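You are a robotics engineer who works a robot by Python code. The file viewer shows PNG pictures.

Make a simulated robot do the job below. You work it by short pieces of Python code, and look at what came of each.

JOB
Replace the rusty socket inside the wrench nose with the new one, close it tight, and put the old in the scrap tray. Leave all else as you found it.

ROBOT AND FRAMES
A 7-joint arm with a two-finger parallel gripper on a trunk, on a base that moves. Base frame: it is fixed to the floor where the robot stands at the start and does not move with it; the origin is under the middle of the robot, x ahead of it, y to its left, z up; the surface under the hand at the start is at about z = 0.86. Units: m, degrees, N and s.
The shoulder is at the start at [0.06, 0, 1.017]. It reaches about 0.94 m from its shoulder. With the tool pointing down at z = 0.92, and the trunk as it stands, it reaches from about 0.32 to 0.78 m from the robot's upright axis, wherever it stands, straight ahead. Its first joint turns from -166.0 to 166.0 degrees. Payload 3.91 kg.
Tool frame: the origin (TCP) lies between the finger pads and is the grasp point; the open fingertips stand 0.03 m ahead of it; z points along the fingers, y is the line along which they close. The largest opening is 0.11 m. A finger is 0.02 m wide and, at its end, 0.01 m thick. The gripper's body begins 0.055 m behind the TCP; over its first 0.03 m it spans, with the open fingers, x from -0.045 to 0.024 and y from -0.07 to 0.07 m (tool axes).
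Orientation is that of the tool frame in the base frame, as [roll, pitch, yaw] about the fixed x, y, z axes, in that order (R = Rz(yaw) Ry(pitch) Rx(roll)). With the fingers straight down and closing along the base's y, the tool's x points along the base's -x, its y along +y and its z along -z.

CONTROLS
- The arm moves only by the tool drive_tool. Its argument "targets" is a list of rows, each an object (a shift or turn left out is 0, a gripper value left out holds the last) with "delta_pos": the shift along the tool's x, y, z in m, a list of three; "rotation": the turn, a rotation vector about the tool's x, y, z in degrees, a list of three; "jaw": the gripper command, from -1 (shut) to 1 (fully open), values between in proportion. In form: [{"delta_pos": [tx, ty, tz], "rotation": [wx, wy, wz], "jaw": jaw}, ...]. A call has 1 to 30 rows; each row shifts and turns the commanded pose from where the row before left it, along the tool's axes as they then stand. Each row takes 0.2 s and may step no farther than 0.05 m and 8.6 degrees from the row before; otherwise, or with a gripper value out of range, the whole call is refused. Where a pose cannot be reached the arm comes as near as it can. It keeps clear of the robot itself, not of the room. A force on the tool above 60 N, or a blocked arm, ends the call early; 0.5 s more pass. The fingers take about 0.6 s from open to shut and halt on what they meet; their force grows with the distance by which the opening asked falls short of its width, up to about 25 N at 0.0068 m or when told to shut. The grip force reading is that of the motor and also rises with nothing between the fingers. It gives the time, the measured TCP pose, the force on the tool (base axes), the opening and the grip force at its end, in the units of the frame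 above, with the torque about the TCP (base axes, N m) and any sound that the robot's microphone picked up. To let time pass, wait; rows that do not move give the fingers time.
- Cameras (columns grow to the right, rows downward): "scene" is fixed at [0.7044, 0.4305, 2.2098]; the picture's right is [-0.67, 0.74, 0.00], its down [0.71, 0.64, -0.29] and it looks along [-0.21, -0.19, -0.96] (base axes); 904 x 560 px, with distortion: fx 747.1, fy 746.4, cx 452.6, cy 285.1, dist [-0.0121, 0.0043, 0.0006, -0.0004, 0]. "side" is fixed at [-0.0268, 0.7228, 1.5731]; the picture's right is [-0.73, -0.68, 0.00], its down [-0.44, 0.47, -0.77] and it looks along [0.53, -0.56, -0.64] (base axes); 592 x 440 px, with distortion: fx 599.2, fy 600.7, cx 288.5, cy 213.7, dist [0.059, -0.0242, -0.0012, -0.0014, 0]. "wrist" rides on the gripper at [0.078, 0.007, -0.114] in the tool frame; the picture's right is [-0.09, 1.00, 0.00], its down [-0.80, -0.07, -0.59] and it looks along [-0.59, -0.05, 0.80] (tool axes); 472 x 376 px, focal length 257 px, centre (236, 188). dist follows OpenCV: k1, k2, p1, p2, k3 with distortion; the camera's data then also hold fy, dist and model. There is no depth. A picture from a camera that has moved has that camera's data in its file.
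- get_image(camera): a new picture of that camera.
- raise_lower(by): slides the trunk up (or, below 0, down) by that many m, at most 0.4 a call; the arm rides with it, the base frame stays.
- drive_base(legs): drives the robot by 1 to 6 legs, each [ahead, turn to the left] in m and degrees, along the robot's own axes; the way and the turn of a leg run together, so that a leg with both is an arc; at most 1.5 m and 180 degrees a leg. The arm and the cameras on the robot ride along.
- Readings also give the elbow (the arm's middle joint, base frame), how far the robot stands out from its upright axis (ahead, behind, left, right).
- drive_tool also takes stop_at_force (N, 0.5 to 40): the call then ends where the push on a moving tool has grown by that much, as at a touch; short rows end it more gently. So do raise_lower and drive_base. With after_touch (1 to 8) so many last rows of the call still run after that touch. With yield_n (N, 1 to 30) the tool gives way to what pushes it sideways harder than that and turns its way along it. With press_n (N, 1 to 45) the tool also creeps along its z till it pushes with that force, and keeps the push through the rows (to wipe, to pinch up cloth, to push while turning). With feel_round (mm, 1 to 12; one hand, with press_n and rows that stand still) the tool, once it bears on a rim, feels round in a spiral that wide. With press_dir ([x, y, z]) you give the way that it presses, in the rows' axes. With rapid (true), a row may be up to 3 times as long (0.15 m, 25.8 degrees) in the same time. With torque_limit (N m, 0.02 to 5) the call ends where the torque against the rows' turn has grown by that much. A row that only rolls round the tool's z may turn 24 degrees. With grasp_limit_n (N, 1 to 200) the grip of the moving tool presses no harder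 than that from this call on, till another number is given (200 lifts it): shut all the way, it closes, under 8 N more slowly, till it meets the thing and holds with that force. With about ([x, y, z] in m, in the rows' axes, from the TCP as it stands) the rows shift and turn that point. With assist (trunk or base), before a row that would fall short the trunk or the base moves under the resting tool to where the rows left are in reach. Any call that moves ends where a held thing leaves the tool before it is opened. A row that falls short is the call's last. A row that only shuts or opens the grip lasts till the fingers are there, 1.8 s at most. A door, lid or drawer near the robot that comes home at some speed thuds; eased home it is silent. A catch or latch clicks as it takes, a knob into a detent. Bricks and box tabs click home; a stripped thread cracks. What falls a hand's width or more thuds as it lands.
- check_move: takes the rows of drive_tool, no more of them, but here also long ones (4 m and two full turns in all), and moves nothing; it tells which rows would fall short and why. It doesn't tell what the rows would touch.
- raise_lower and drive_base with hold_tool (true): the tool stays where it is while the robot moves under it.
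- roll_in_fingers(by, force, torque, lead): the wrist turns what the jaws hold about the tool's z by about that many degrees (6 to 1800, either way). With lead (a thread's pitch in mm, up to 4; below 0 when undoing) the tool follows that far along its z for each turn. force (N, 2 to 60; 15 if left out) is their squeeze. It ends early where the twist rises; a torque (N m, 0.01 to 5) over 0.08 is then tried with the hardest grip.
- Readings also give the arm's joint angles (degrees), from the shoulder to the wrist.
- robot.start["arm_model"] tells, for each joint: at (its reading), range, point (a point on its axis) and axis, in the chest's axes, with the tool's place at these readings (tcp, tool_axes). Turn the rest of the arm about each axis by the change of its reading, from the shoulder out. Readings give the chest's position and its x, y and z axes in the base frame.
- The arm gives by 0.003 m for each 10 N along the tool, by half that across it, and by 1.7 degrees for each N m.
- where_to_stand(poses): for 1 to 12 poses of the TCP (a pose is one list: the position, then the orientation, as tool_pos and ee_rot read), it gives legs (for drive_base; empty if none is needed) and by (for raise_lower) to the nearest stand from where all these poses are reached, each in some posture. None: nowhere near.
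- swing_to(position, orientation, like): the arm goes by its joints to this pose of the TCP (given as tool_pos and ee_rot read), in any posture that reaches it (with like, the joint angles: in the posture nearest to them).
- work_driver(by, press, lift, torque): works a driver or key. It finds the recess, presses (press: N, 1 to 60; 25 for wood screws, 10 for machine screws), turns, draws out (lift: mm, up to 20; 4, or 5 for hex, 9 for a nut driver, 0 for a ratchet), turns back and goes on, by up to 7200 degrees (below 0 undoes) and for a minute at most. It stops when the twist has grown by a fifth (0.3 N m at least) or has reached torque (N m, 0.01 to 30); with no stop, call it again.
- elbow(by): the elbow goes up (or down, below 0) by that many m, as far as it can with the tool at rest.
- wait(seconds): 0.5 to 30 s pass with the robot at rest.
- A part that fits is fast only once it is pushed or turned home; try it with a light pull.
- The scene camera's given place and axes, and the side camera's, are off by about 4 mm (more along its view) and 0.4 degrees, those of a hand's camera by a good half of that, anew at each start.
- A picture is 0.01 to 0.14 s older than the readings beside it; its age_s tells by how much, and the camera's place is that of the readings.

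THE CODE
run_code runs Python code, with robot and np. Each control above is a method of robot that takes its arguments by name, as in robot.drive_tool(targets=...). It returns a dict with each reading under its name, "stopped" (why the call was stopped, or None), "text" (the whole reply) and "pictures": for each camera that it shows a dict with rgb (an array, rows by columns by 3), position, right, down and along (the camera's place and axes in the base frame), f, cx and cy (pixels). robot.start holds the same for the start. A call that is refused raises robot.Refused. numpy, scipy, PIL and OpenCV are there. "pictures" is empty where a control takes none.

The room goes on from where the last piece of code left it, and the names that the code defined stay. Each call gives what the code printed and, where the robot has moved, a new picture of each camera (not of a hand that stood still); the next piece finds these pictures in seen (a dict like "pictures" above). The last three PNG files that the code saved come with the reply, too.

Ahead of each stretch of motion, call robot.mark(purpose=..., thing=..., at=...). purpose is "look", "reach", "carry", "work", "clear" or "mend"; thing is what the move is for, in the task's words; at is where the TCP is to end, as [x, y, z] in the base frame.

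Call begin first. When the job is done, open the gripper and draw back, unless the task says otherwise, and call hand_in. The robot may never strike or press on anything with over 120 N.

Request:
begin()

```text
The code runs in /workdir/runs/start0.
time: 0.0
tool_pos: [0.4591, 0.1249, 1.187]
ee_rot: [-180.0, 0.0, 179.9]
contact_force: [0.9, 0.9, -0.3]
torque: [0.03, 0.04, 0.0]
gripper_width: 0.11
grasp_force: 0.0
joint angles: [-23.8, 4.3, -6.8, 92.3, 0.5, 83.5, 17.0]
elbow: [0.1238, 0.0208, 1.3961]
trunk travel left (down, up): [-0.462, 0.148]
robot x, y, heading: [-0.0017, -0.0006, -0.2]
stands out: [0.507, 0.25, 0.258, 0.258]
chest position: [-0.0009, 0.0, 1.0176]
chest axes: [[1.0, 0.0, 0.0], [0.0, 1.0, -0.0001], [0.0, 0.0001, 1.0]]
at 0 s; pictures: scene, wrist, side
```

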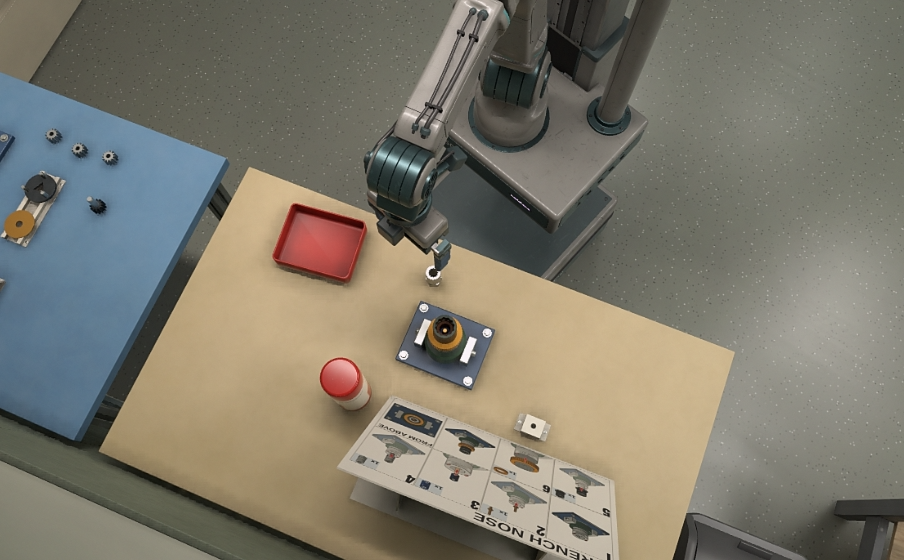

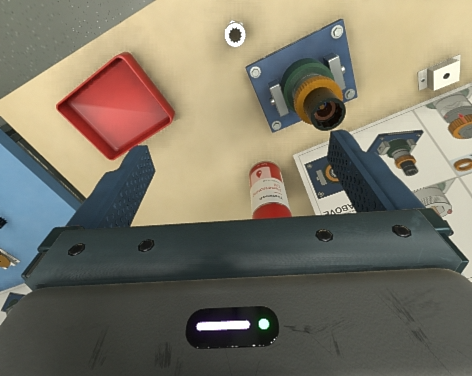

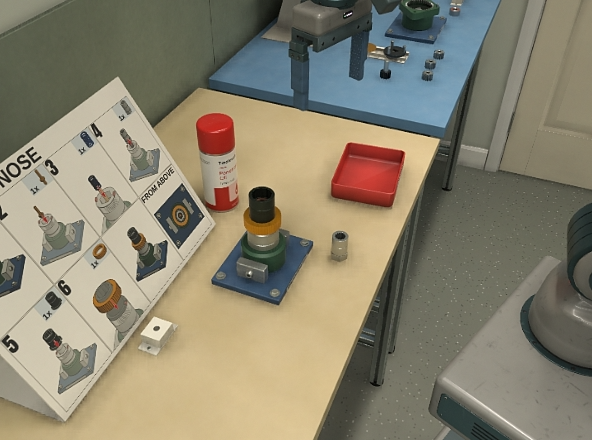

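```python
from PIL import Image
import cv2
P=robot.start['pictures']
print(robot.start.keys())
for k,v in P.items():
    print(k,{a:(b if a!='rgb' else b.shape) for a,b in v.items()})
def crop(pic,box,s,name):
    im=Image.fromarray(pic['rgb'] if isinstance(pic,dict) else pic).crop(box)
    im=im.resize((int(im.width*s),int(im.height*s)),Image.LANCZOS); im.save(name)
crop(P['side'],(0,70,230,430),4,'a.png')
im=Image.fromarray(P['scene']['rgb']).crop((330,380,630,560)).rotate(180).resize((1500,900),Image.LANCZOS); im.save('b.png')
crop(P['side'],(190,170,370,320),6,'c.png')
print(robot.start['arm_model'])
```

```text
dict_keys(['stopped', 'text', 'time', 'tool_pos', 'ee_rot', 'contact_force', 'torque', 'gripper_width', 'grasp_force', 'joint angles', 'elbow', 'trunk travel left (down, up)', 'robot x, y, heading', 'stands out', 'chest position', 'chest axes', 'pictures', 'arm_model'])
scene {'position': array([0.7044, 0.4305, 2.2098]), 'right': array([-0.671 ,  0.7415,  0.    ]), 'down': array([ 0.7107,  0.6431, -0.2852]), 'along': array([-0.2115, -0.1914, -0.9585]), 'f': 747.1, 'cx': 452.6, 'cy': 285.1, 'fy': 746.4, 'dist': array([-0.0121,  0.0043,  0.0006, -0.0004,  0.    ]), 'model': 'radial', 'age_s': 0.033, 'rgb': (560, 904, 3)}
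wrist {'position': array([0.3821, 0.1335, 1.2996]), 'right': array([ 8.87e-02,  9.96e-01, -1.00e-04]), 'down': array([ 0.8007, -0.0712,  0.5948]), 'along': array([ 0.5924, -0.0529, -0.8038]), 'f': 257.4, 'cx': 236.0, 'cy': 188.0, 'age_s': 0.025, 'rgb': (376, 472, 3)}
side {'position': array([-0.0268,  0.7228,  1.5731]), 'right': array([-0.7297, -0.6837,  0.    ]), 'down': array([-0.4377,  0.4671, -0.7683]), 'along': array([ 0.5253, -0.5606, -0.6401]), 'f': 599.2, 'cx': 288.5, 'cy': 213.7, 'fy': 600.7, 'dist': array([ 0.059 , -0.0242, -0.0012, -0.0014,  0.    ]), 'model': 'radial', 'age_s': 0.036, 'rgb': (440, 592, 3)}
{'at': [-23.83, 4.25, -6.82, 92.27, 0.51, 83.51, 16.96], 'range': [[-164.0, 164.0], [-84.0, 118.0], [-147.0, 147.0], [2.0, 147.0], [-164.0, 164.0], [-115.0, 115.0], [-172.0, 172.0]], 'point': [[0.06, -0.0001, -0.1599], [0.06, -0.0001, 0.0001], [0.0677, 0.0033, 0.1138], [0.1218, 0.0222, 0.3762], [0.2322, 0.0563, 0.4011], [0.4584, 0.1253, 0.3742], [0.4584, 0.1253, 0.3042]], 'axis': [[0.0, 0.0001, -1.0], [-0.404, 0.9148, 0.0001], [0.0678, 0.0298, 0.9973], [-0.2927, 0.9562, -0.0087], [0.9504, 0.2899, -0.113], [-0.2918, 0.9565, 0.0001], [0.0, 0.0001, -1.0]], 'slides': [False, False, False, False, False, False, False], 'tcp': [0.4584, 0.1253, 0.1692], 'tool_axes': [[-1.0, 0.0, 0.0], [0.0, 1.0, 0.0001], [0.0, 0.0001, -1.0]]}
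at 0 s; pictures: a.png, b.png, c.png
```

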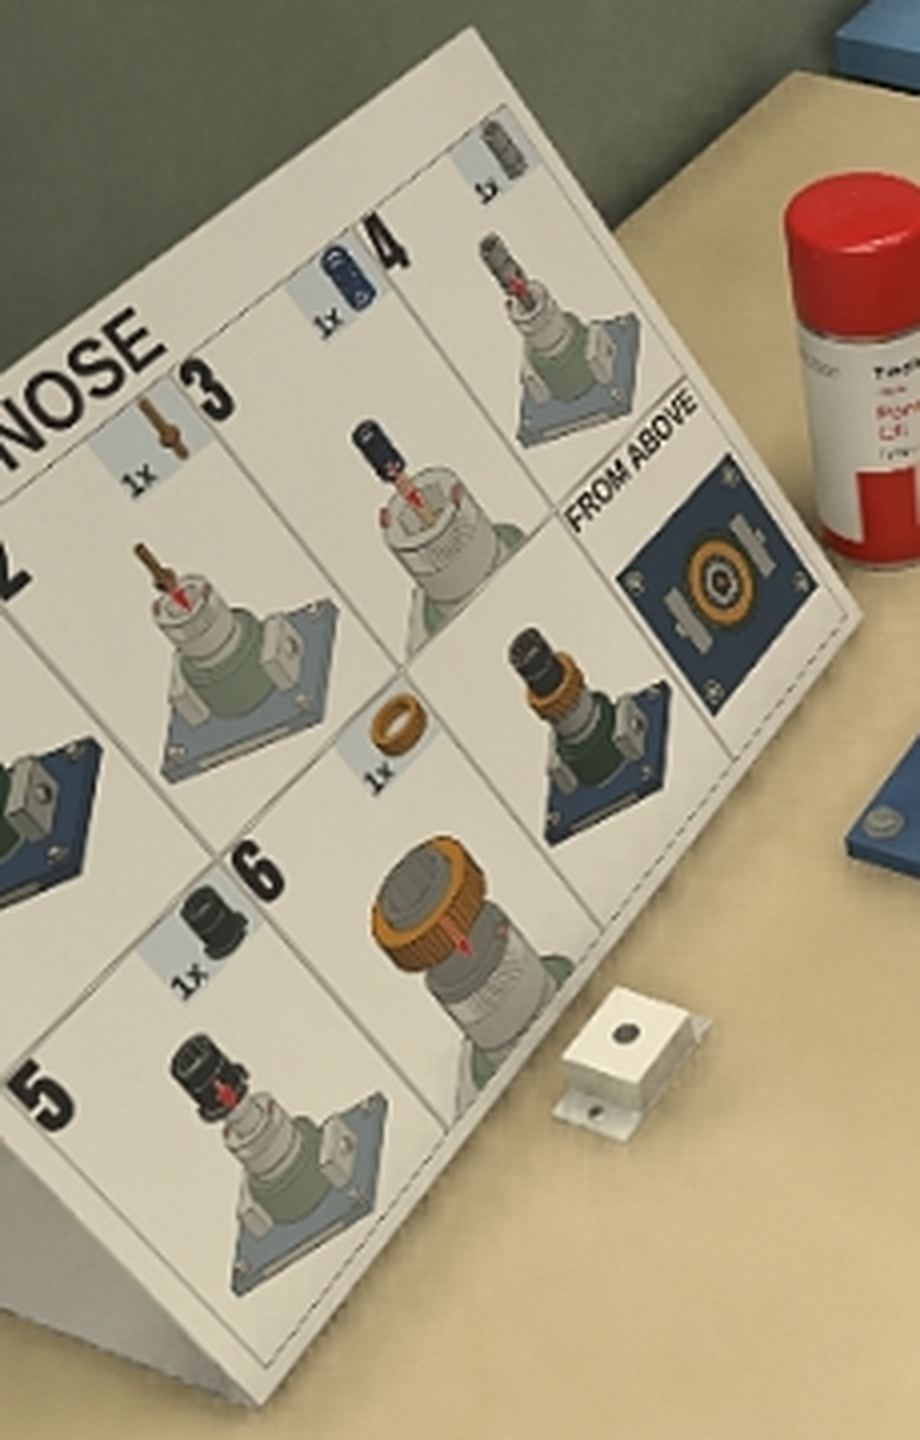

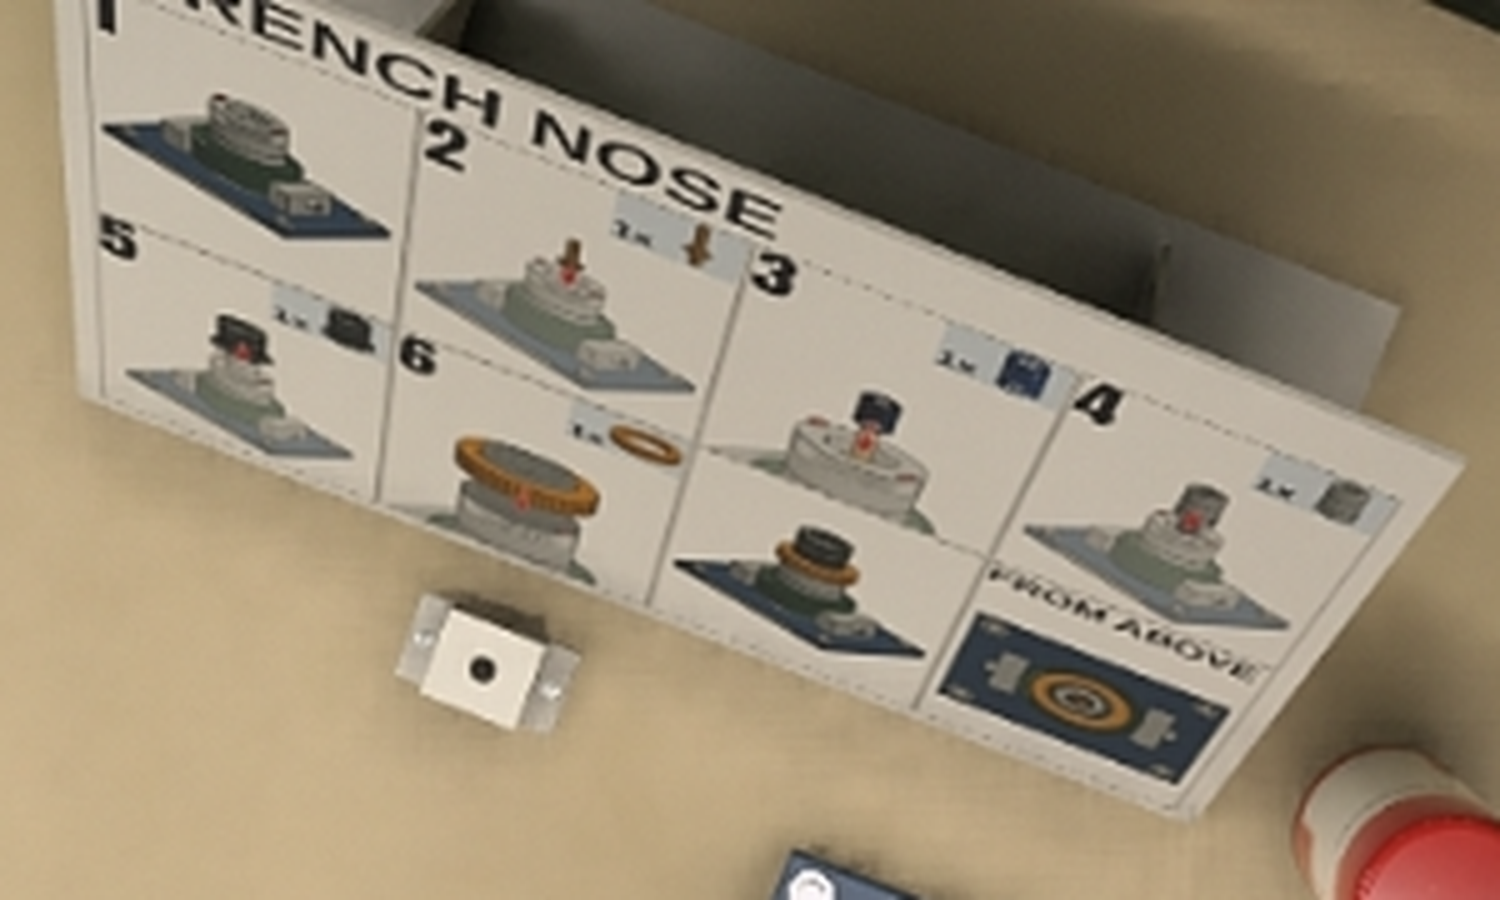

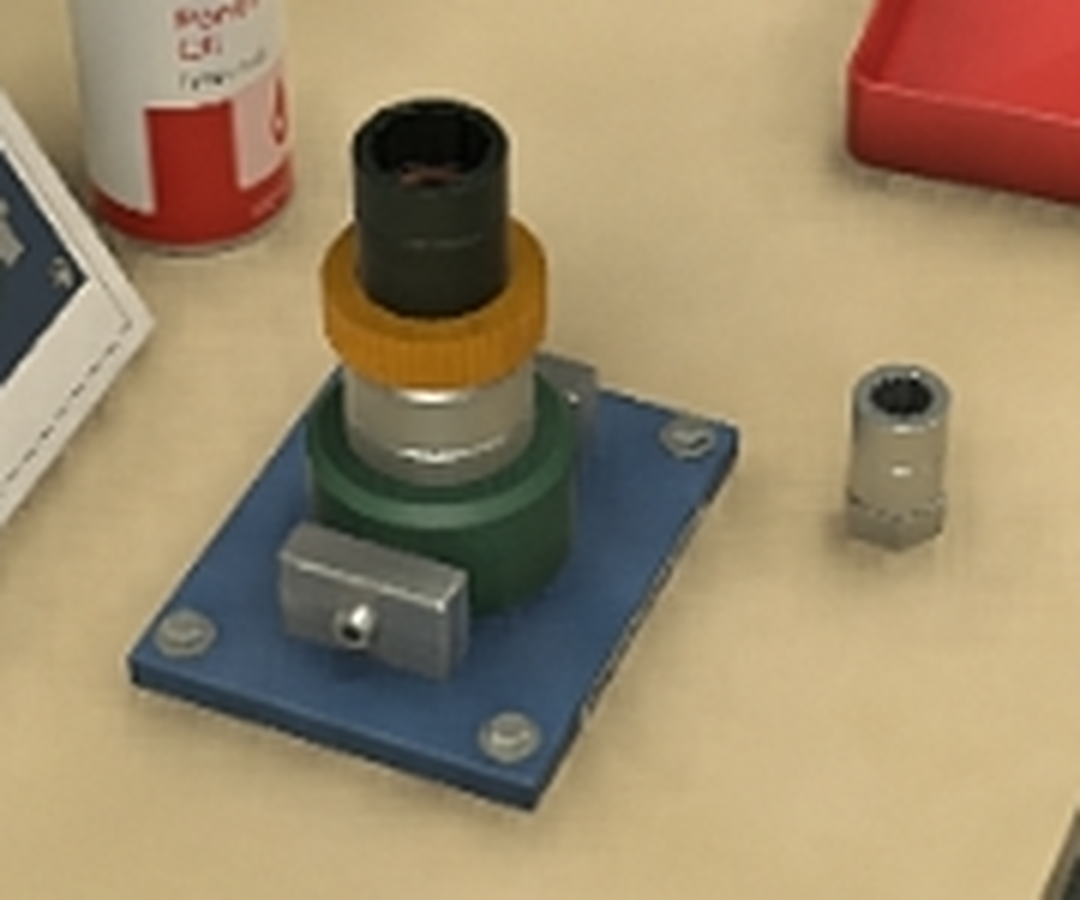

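```python
def grab(cam,n=8):
    acc=None
    for i in range(n):
        r=robot.get_image(camera=cam)
        p=r['pictures'][cam]
        acc=p['rgb'].astype(float) if acc is None else acc+p['rgb']
    q=dict(p); q['f32']=acc/n; q['rgb']=np.clip(acc/n+0.5,0,255).astype(np.uint8)
    return q
S0={c:grab(c,12) for c in ['scene','side','wrist']}
def crop(pic,box,s,name,gamma=1.0):
    a=pic['f32'] if 'f32' in pic else pic['rgb'].astype(float)
    a=a[box[1]:box[3],box[0]:box[2]]
    a=cv2.resize(a.astype(np.float32),None,fx=s,fy=s,interpolation=cv2.INTER_CUBIC)
    a=255*(np.clip(a,0,255)/255)**gamma
    im=Image.fromarray(a.astype(np.uint8))
    if name: im.save(name)
    return im
crop(S0['scene'],(385,255,505,400),8,'a.png',0.7)
crop(S0['wrist'],(210,10,370,145),8,'b.png',0.7)
crop(S0['side'],(200,175,360,310),8,'c.png',0.7)
```

```text
at 0 s; pictures: a.png, b.png, c.png
```

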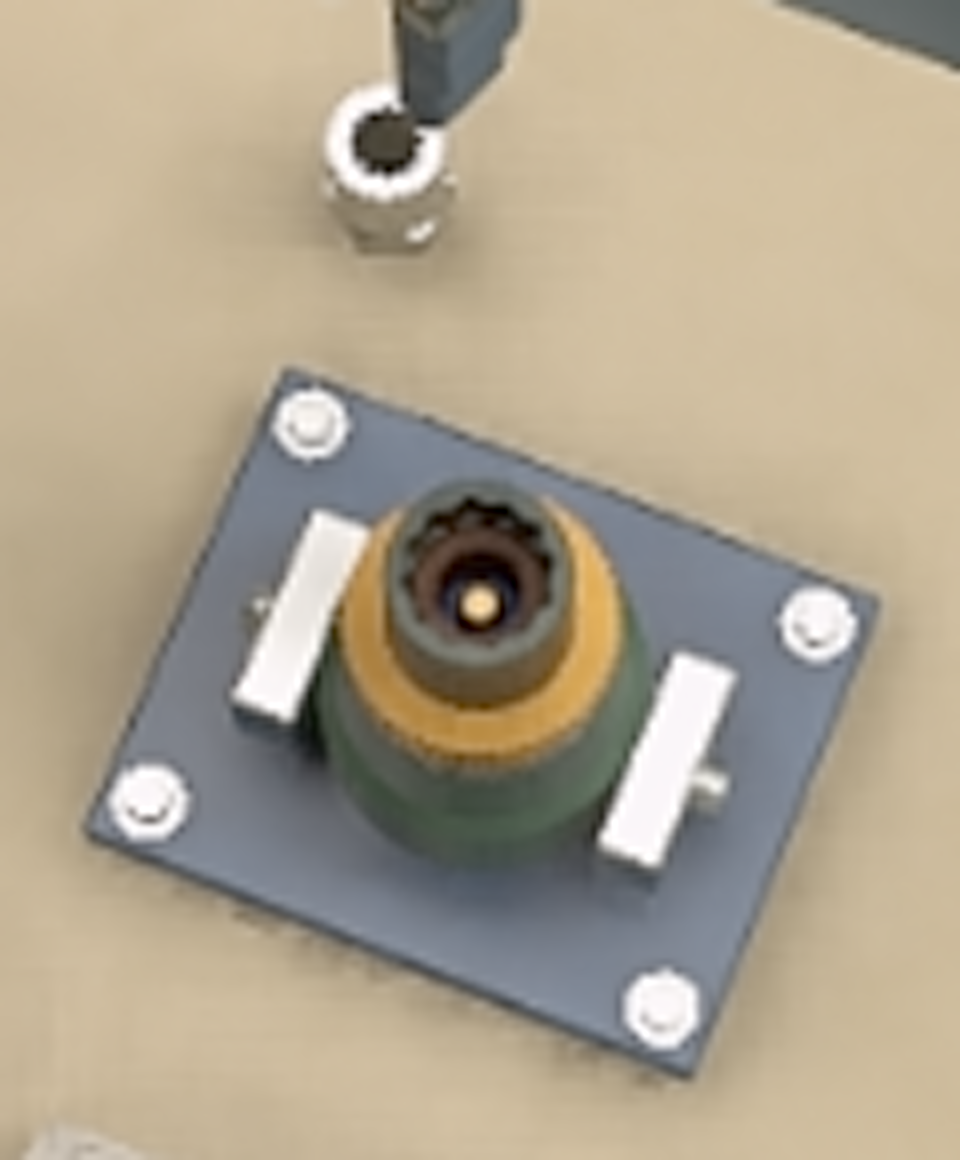

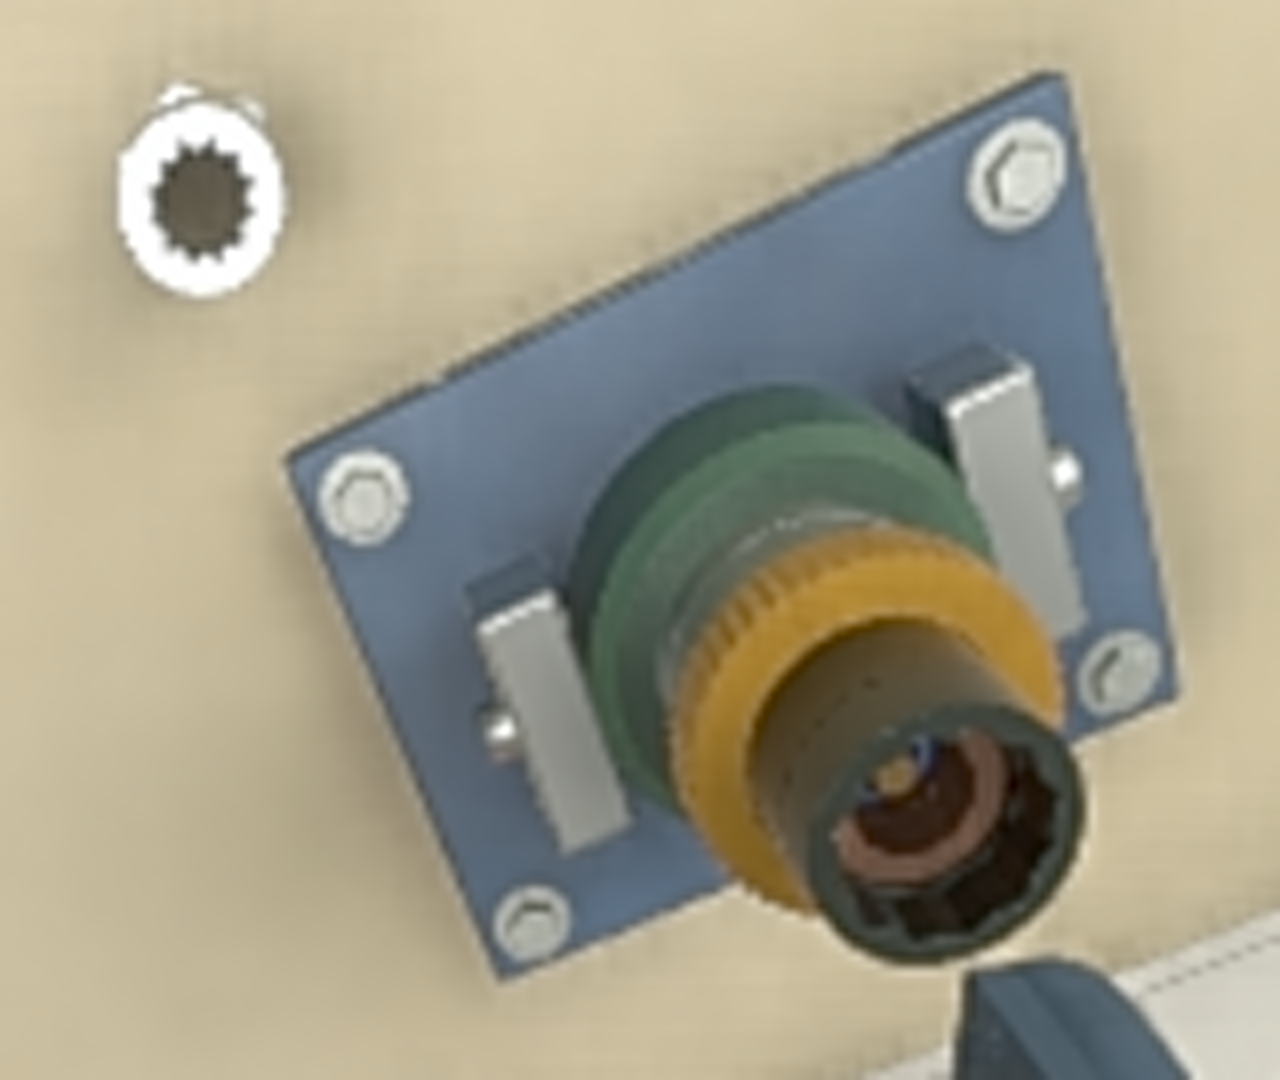

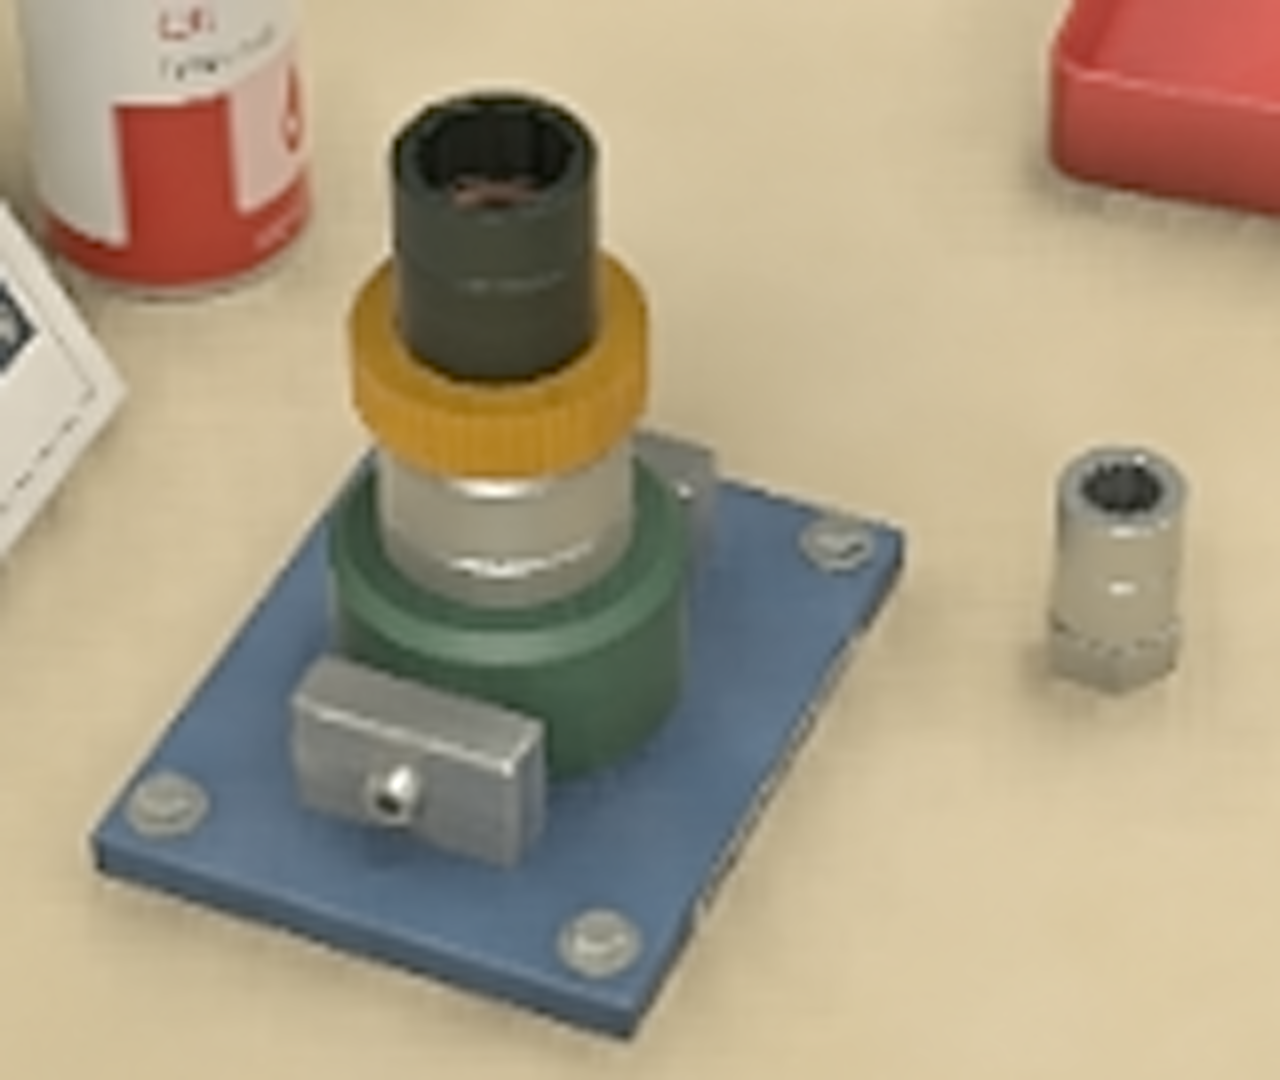

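```python
from scipy.spatial.transform import Rotation as Rot
from scipy.optimize import least_squares
np.set_printoptions(precision=4,suppress=True,linewidth=150)
def camR(c):
    M=np.array([c['right'],c['down'],c['along']],float)
    u,s,vt=np.linalg.svd(M); return u@vt
def proj(c,X):
    X=np.atleast_2d(X); Y=(X-c['position'])@camR(c).T
    x=Y[:,0]/Y[:,2]; y=Y[:,1]/Y[:,2]
    if 'dist' in c:
        k1,k2,p1,p2,k3=c['dist']; r2=x*x+y*y; g=1+k1*r2+k2*r2*r2+k3*r2**3
        x,y=x*g+2*p1*x*y+p2*(r2+2*x*x), y*g+p1*(r2+2*y*y)+2*p2*x*y
    return np.stack([c['f']*x+c['cx'],c.get('fy',c['f'])*y+c['cy']],1)
def ray(c,uv):
    K=np.array([[c['f'],0,c['cx']],[0,c.get('fy',c['f']),c['cy']],[0,0,1]])
    n=cv2.undistortPoints(np.array([[uv]],float),K,np.array(c.get('dist',np.zeros(5)),float))[0,0]
    d=camR(c).T@np.array([n[0],n[1],1]); return d/np.linalg.norm(d)
def onz(c,uv,z):
    d=ray(c,uv); return c['position']+d*(z-c['position'][2])/d[2]
def tri(obs):
    x0=onz(obs[0][0],obs[0][1],0.9)
    r=least_squares(lambda X:np.concatenate([proj(c,X)[0]-uv for c,uv in obs]),x0)
    return r.x,r.fun
def U(box,s,p): return np.array([box[0]+p[0]/s,box[1]+p[1]/s])
sc=lambda p:U((385,255),8,p); wr=lambda p:U((210,10),8,p); sd=lambda p:U((200,175),8,p)
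OBS0={'A':dict(scene=sc((311,424)),wrist=wr((363,497)),side=sd((837,543))),
'B':dict(scene=sc((818,624)),wrist=wr((1017,174)),side=sd((598,941))),
'C':dict(scene=sc((661,1008)),wrist=wr((1121,671)),side=sd((167,803))),
'D':dict(scene=sc((149,801)),wrist=wr((532,922))),
'top':dict(scene=sc((479,573)),wrist=wr((944,834)),side=sd((495,157))),
'new':dict(scene=sc((386,141)),wrist=wr((202,199)),side=sd((1122,487)))}
for k,o in OBS0.items():
    print(k,*tri([(S0[c],uv) for c,uv in o.items()]))
for n,p in dict(t1=(293,204),t2=(367,222),t3=(349,281),t4=(273,260),can=(341,378),blk=(533,425)).items():
    print(n,onz(S0['scene'],p,0.89))
for p in [(249,168),(734,352),(100,451),(680,540)]: print(onz(S0['scene'],p,0.86))
print('board',tri([(S0['scene'],np.array((338,467))),(S0['side'],np.array((118,77)))]),tri([(S0['scene'],np.array((391,396))),(S0['side'],np.array((215,224)))]),tri([(S0['scene'],np.array((614,480))),(S0['side'],np.array((65,421)))]))
print('can',tri([(S0['scene'],np.array((340,376))),(S0['side'],np.array((214,123)))]))
# rectify board
src=np.float32([[118,77],[215,224],[65,421]])
b0=tri([(S0['scene'],np.array((338,467))),(S0['side'],np.array((118,77)))])[0]
b1=tri([(S0['scene'],np.array((391,396))),(S0['side'],np.array((215,224)))])[0]
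b2=tri([(S0['scene'],np.array((614,480))),(S0['side'],np.array((65,421)))])[0]
def rect(c,o,ex,ey,W,H):
    g=np.mgrid[0:H,0:W]; X=o+g[1].reshape(-1,1)/W*ex+g[0].reshape(-1,1)/H*ey
    uv=(proj(c,X)-0.5).astype(np.float32).reshape(H,W,2)
    a=c['f32'] if 'f32' in c else c['rgb']
    return np.clip(cv2.remap(a.astype(np.float32),uv[...,0],uv[...,1],cv2.INTER_CUBIC),0,255).astype(np.uint8)
ex=b1-b2; ey=b1-b0; o=b0-ex
W=1600;H=int(W*np.linalg.norm(ey)/np.linalg.norm(ex))
for c,n in zip(['side','scene','wrist'],'abc'): Image.fromarray(rect(S0[c],o,ex,ey,W,H)).save(n+'.png')
```

```text
A [0.4756 0.1531 0.8751] [ 0.4683 -1.4616 -1.2667 -0.5781 -2.7898  0.088 ]
B [0.4325 0.2707 0.8759] [ 0.3195 -1.8025 -1.077  -0.7175 -2.8276 -0.0691]
C [0.5219 0.3033 0.8762] [ 0.6672 -1.9399 -1.2589 -0.3498 -2.6764 -0.0753]
D [0.5672 0.1874 0.8731] [ 0.3984  0.0955 -0.3214  0.2055]
top [0.4983 0.2281 1.0111] [ 0.575  -1.9382 -0.9667 -0.4618 -2.9063 -0.1   ]
new [0.4205 0.1273 0.908 ] [ 0.5736 -1.4474 -1.3362 -0.5779 -3.0742  0.2049]
t1 [ 0.4975 -0.1669  0.89  ]
t2 [ 0.4294 -0.0367  0.89  ]
t3 [0.5357 0.0198 0.89  ]
t4 [ 0.6014 -0.1139  0.89  ]
can [0.6741 0.1356 0.89  ]
blk [0.5081 0.4423 0.89  ]
[ 0.4974 -0.3003  0.86  ]
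[0.1544 0.631  0.86  ]
[ 1.0532 -0.0964  0.86  ]
[0.4832 0.7563 0.86  ]
board (array([0.7717, 0.2713, 1.124 ]), array([-0.7153, -1.8234, -2.0618,  0.6776])) (array([0.6347, 0.2162, 0.8626]), array([-0.5951, -1.7998, -1.797 ,  0.599 ])) (array([0.4807, 0.6062, 0.8638]), array([-0.9767, -1.6222, -1.2712,  0.348 ]))
can (array([0.6753, 0.1626, 1.0332]), array([-0.3021, -1.0464, -1.1093,  0.3807]))
at 0 s; pictures: a.png, b.png, c.png
```

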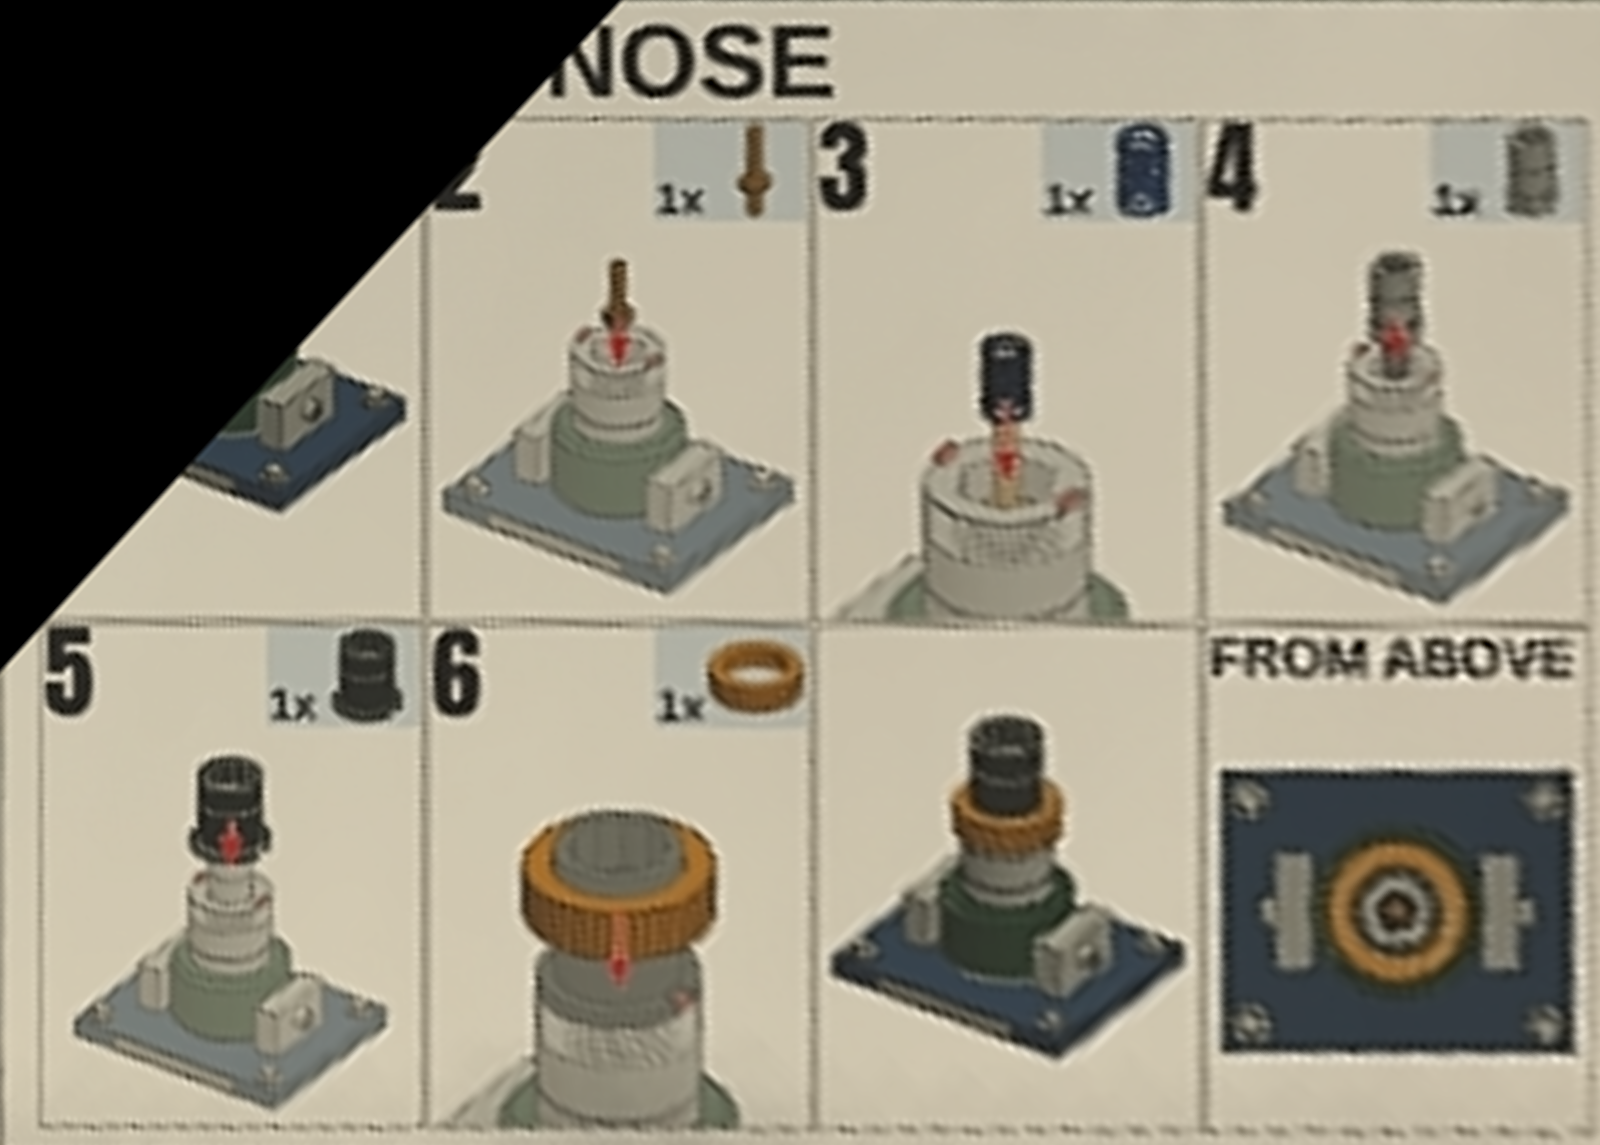

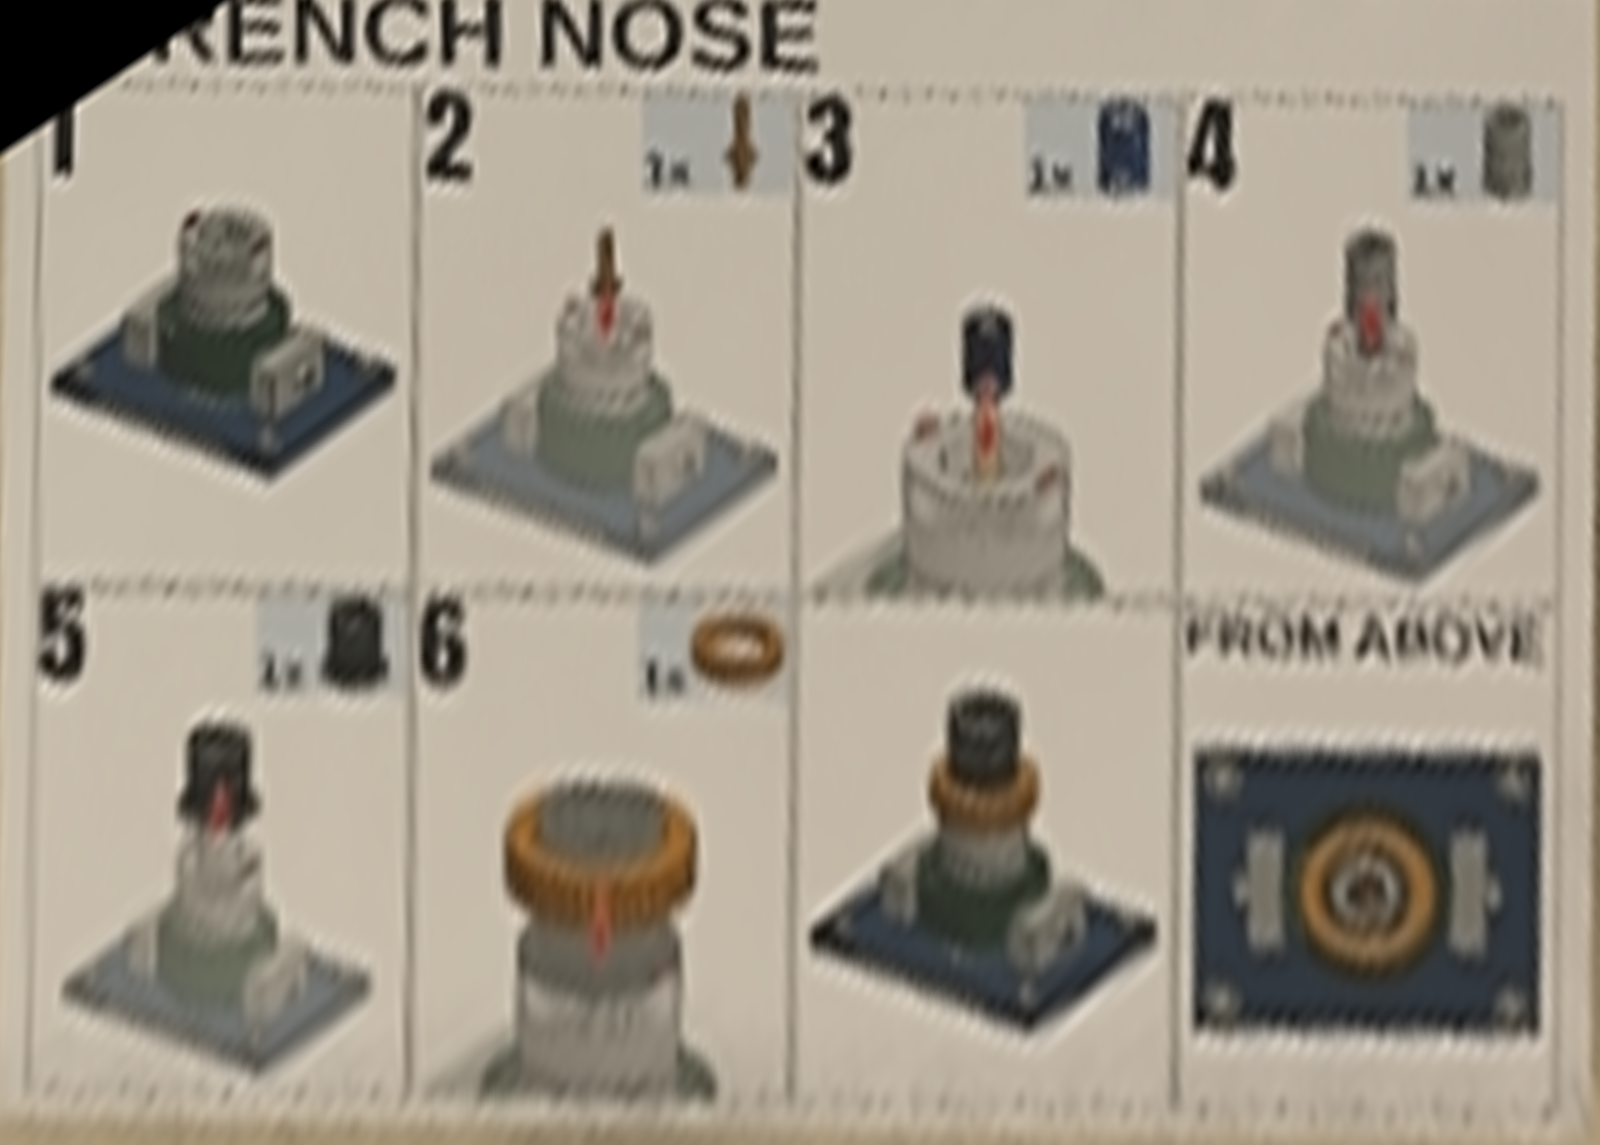

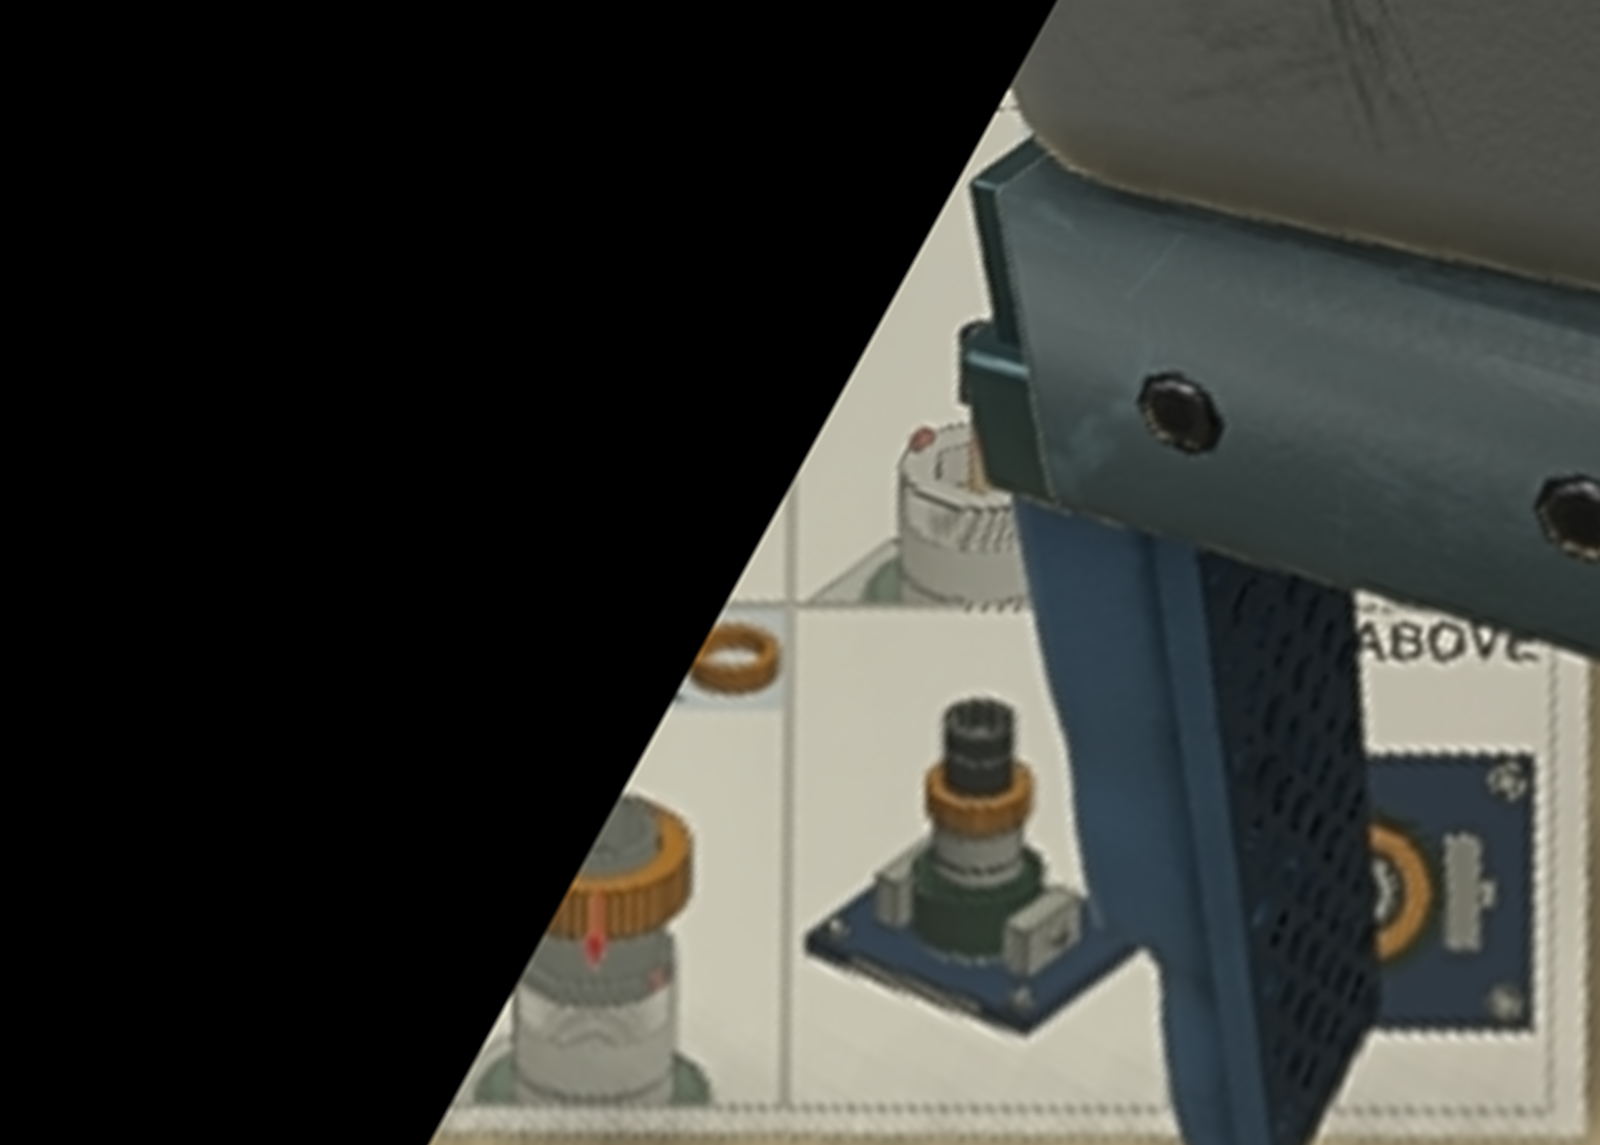

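```python
R0=np.diag([-1.,1.,-1.])
def Ryaw(t): return Rot.from_euler('z',t,degrees=True).as_matrix()@R0
def Rread(r): return Rot.from_euler('xyz',r['ee_rot'],degrees=True).as_matrix()
def yaw_of(R): 
    M=R@R0.T; return np.degrees(np.arctan2(M[1,0],M[0,0]))
def jaw_of(w): return float(np.clip(w/0.11*2-1,-1,1))
class St: pass
C=St(); C.p=np.array(robot.start['tool_pos'],float); C.R=R0.copy(); C.w=0.11
LOG=[]
def show(r,full=False):
    LOG.append({k:v for k,v in r.items() if k!='pictures'}); C.last=r
    if full: print(r['text'])
    else:
        print('t',r['time'],'pos',r['tool_pos'],'rot',r['ee_rot'],'yaw %.1f'%yaw_of(Rread(r)),'F',r['contact_force'],'T',r['torque'],'w',r['gripper_width'],'g',r['grasp_force'],'j',r['joint angles'],'stop',r['stopped'])
        for l in r['text'].split('\n'):
            if any(s in l.lower() for s in ['sound','heard','mean','click','thud']): print('  ',l)
    print('   cmd',C.p,'yaw %.1f'%yaw_of(C.R),'read-cmd mm',(np.array(r['tool_pos'])-C.p)*1000)
def rows_from(poses):
    rows=[];p=C.p.copy();R=C.R.copy()
    for (q,Q,w) in poses:
        row={'delta_pos':[float(x) for x in R.T@(q-p)],'rotation':[float(x) for x in Rot.from_matrix(R.T@Q).as_rotvec(degrees=True)]}
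        if w is not None: row['jaw']=jaw_of(w)
        rows.append(row);p=q;R=Q
    return rows
def plan(pts,yaw=None,w=None,step=0.03,rstep=7.0,rnd=0.03,nmin=2,turn=(0,1),wspan=(0,1),R=None):
    P=[C.p.copy()]+[np.array(p,float) for p in pts]
    D=[P[0]]
    for i in range(1,len(P)-1):
        a,b,c=P[i-1],P[i],P[i+1]
        la,lc=np.linalg.norm(a-b),np.linalg.norm(c-b)
        rr=rnd[i-1] if hasattr(rnd,'__len__') else rnd
        s=b+(a-b)/la*min(rr,la*(0.99 if i==1 else 0.5)); e=b+(c-b)/lc*min(rr,lc*(0.99 if i==len(P)-2 else 0.5))
        for t in np.linspace(0,1,12): D.append((1-t)**2*s+2*t*(1-t)*b+t*t*e)
    D.append(P[-1]); D=np.array(D)
    L=np.r_[0,np.cumsum(np.linalg.norm(np.diff(D,axis=0),axis=1)+1e-12)]
    Rt=R if R is not None else (C.R if yaw is None else Ryaw(yaw))
    rv=Rot.from_matrix(Rt@C.R.T).as_rotvec(degrees=True)
    n=int(max(nmin,np.ceil(1.35*L[-1]/step),np.ceil(1.35*np.linalg.norm(rv)/rstep/(turn[1]-turn[0]))))
    n=min(n,30)
    tt=(np.arange(n)+0.5)/n; v=np.minimum(1,np.minimum(tt,1-tt)/0.25); s=np.cumsum(v)/v.sum()
    out=[]
    for u in s:
        q=np.array([np.interp(u*L[-1],L,D[:,k]) for k in range(3)])
        f=np.clip((u-turn[0])/(turn[1]-turn[0]),0,1); g=np.clip((u-wspan[0])/(wspan[1]-wspan[0]),0,1)
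        out.append((q,Rot.from_rotvec(rv*f,degrees=True).as_matrix()@C.R,None if w is None else C.w+(w-C.w)*g))
    return out
def run(poses,still=0,full=False,**kw):
    poses=list(poses)+[(poses[-1][0],poses[-1][1],None)]*still
    r=robot.drive_tool(targets=rows_from(poses),**kw)
    ws=[w for _,_,w in poses if w is not None]
    if ws: C.w=ws[-1]
    C.p=poses[-1][0].copy();C.R=poses[-1][1].copy()
    show(r,full or bool(r['stopped']))
    return r
def cam_in_tool(r,c):
    R=Rread(r); return R.T@(c['position']-np.array(r['tool_pos'])), camR(c)@R
AX=np.array([0.499,0.228])
robot.mark(purpose='reach',thing='ring nut of the wrench nose',at=[AX[0],AX[1],0.984])
r=run(plan([[AX[0],AX[1],1.11],[AX[0],AX[1],1.052]],yaw=20,w=0.078,rnd=0.05),full=True)
S1={c:grab(c,8) for c in ['scene','side','wrist']}; S1['r']=r; S1['cmd']=(C.p.copy(),C.R.copy())
print(cam_in_tool(robot.start,S0['wrist'])); print(cam_in_tool(r,S1['wrist']))
print(robot.get_image(camera='wrist')['text'])
crop(S1['wrist'],(136,40,336,220),6,'a.png',0.8)
crop(S1['side'],(200,100,340,290),6,'b.png',0.8)
```

```text
time: 2.2
tool_pos: [0.4981, 0.2281, 1.0507]
ee_rot: [-180.0, 0.0, -160.0]
contact_force: [-0.7, -0.8, -0.5]
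torque: [0.01, 0.01, 0.02]
gripper_width: 0.079
grasp_force: 0.1
joint angles: [-27.8, 18.9, -0.3, 95.3, 0.0, 65.7, 7.5]
elbow: [0.1999, 0.0761, 1.3633]
joints allow a turn about the tool's z of: [220.0, -190.0]
trunk travel left (down, up): [-0.462, 0.148]
robot x, y, heading: [-0.0017, -0.0006, -0.2]
stands out: [0.551, 0.25, 0.289, 0.258]
chest position: [-0.001, -0.0001, 1.0176]
chest axes: [[1.0, 0.0, 0.0001], [0.0, 1.0, 0.0], [-0.0001, 0.0, 1.0]]
   cmd [0.499 0.228 1.052] yaw 20.0 read-cmd mm [-0.9  0.1 -1.3]
(array([ 0.077 ,  0.0085, -0.1126]), array([[-0.087 ,  0.9962,  0.0001],
       [-0.8008, -0.0698, -0.5948],
       [-0.5925, -0.0518,  0.8039]]))
(array([ 0.0776,  0.0075, -0.1144]), array([[-0.087 ,  0.9962, -0.0008],
       [-0.7983, -0.0702, -0.5982],
       [-0.596 , -0.0514,  0.8013]]))
taken
at 2 s; pictures: scene, wrist, side, a.png, b.png
```

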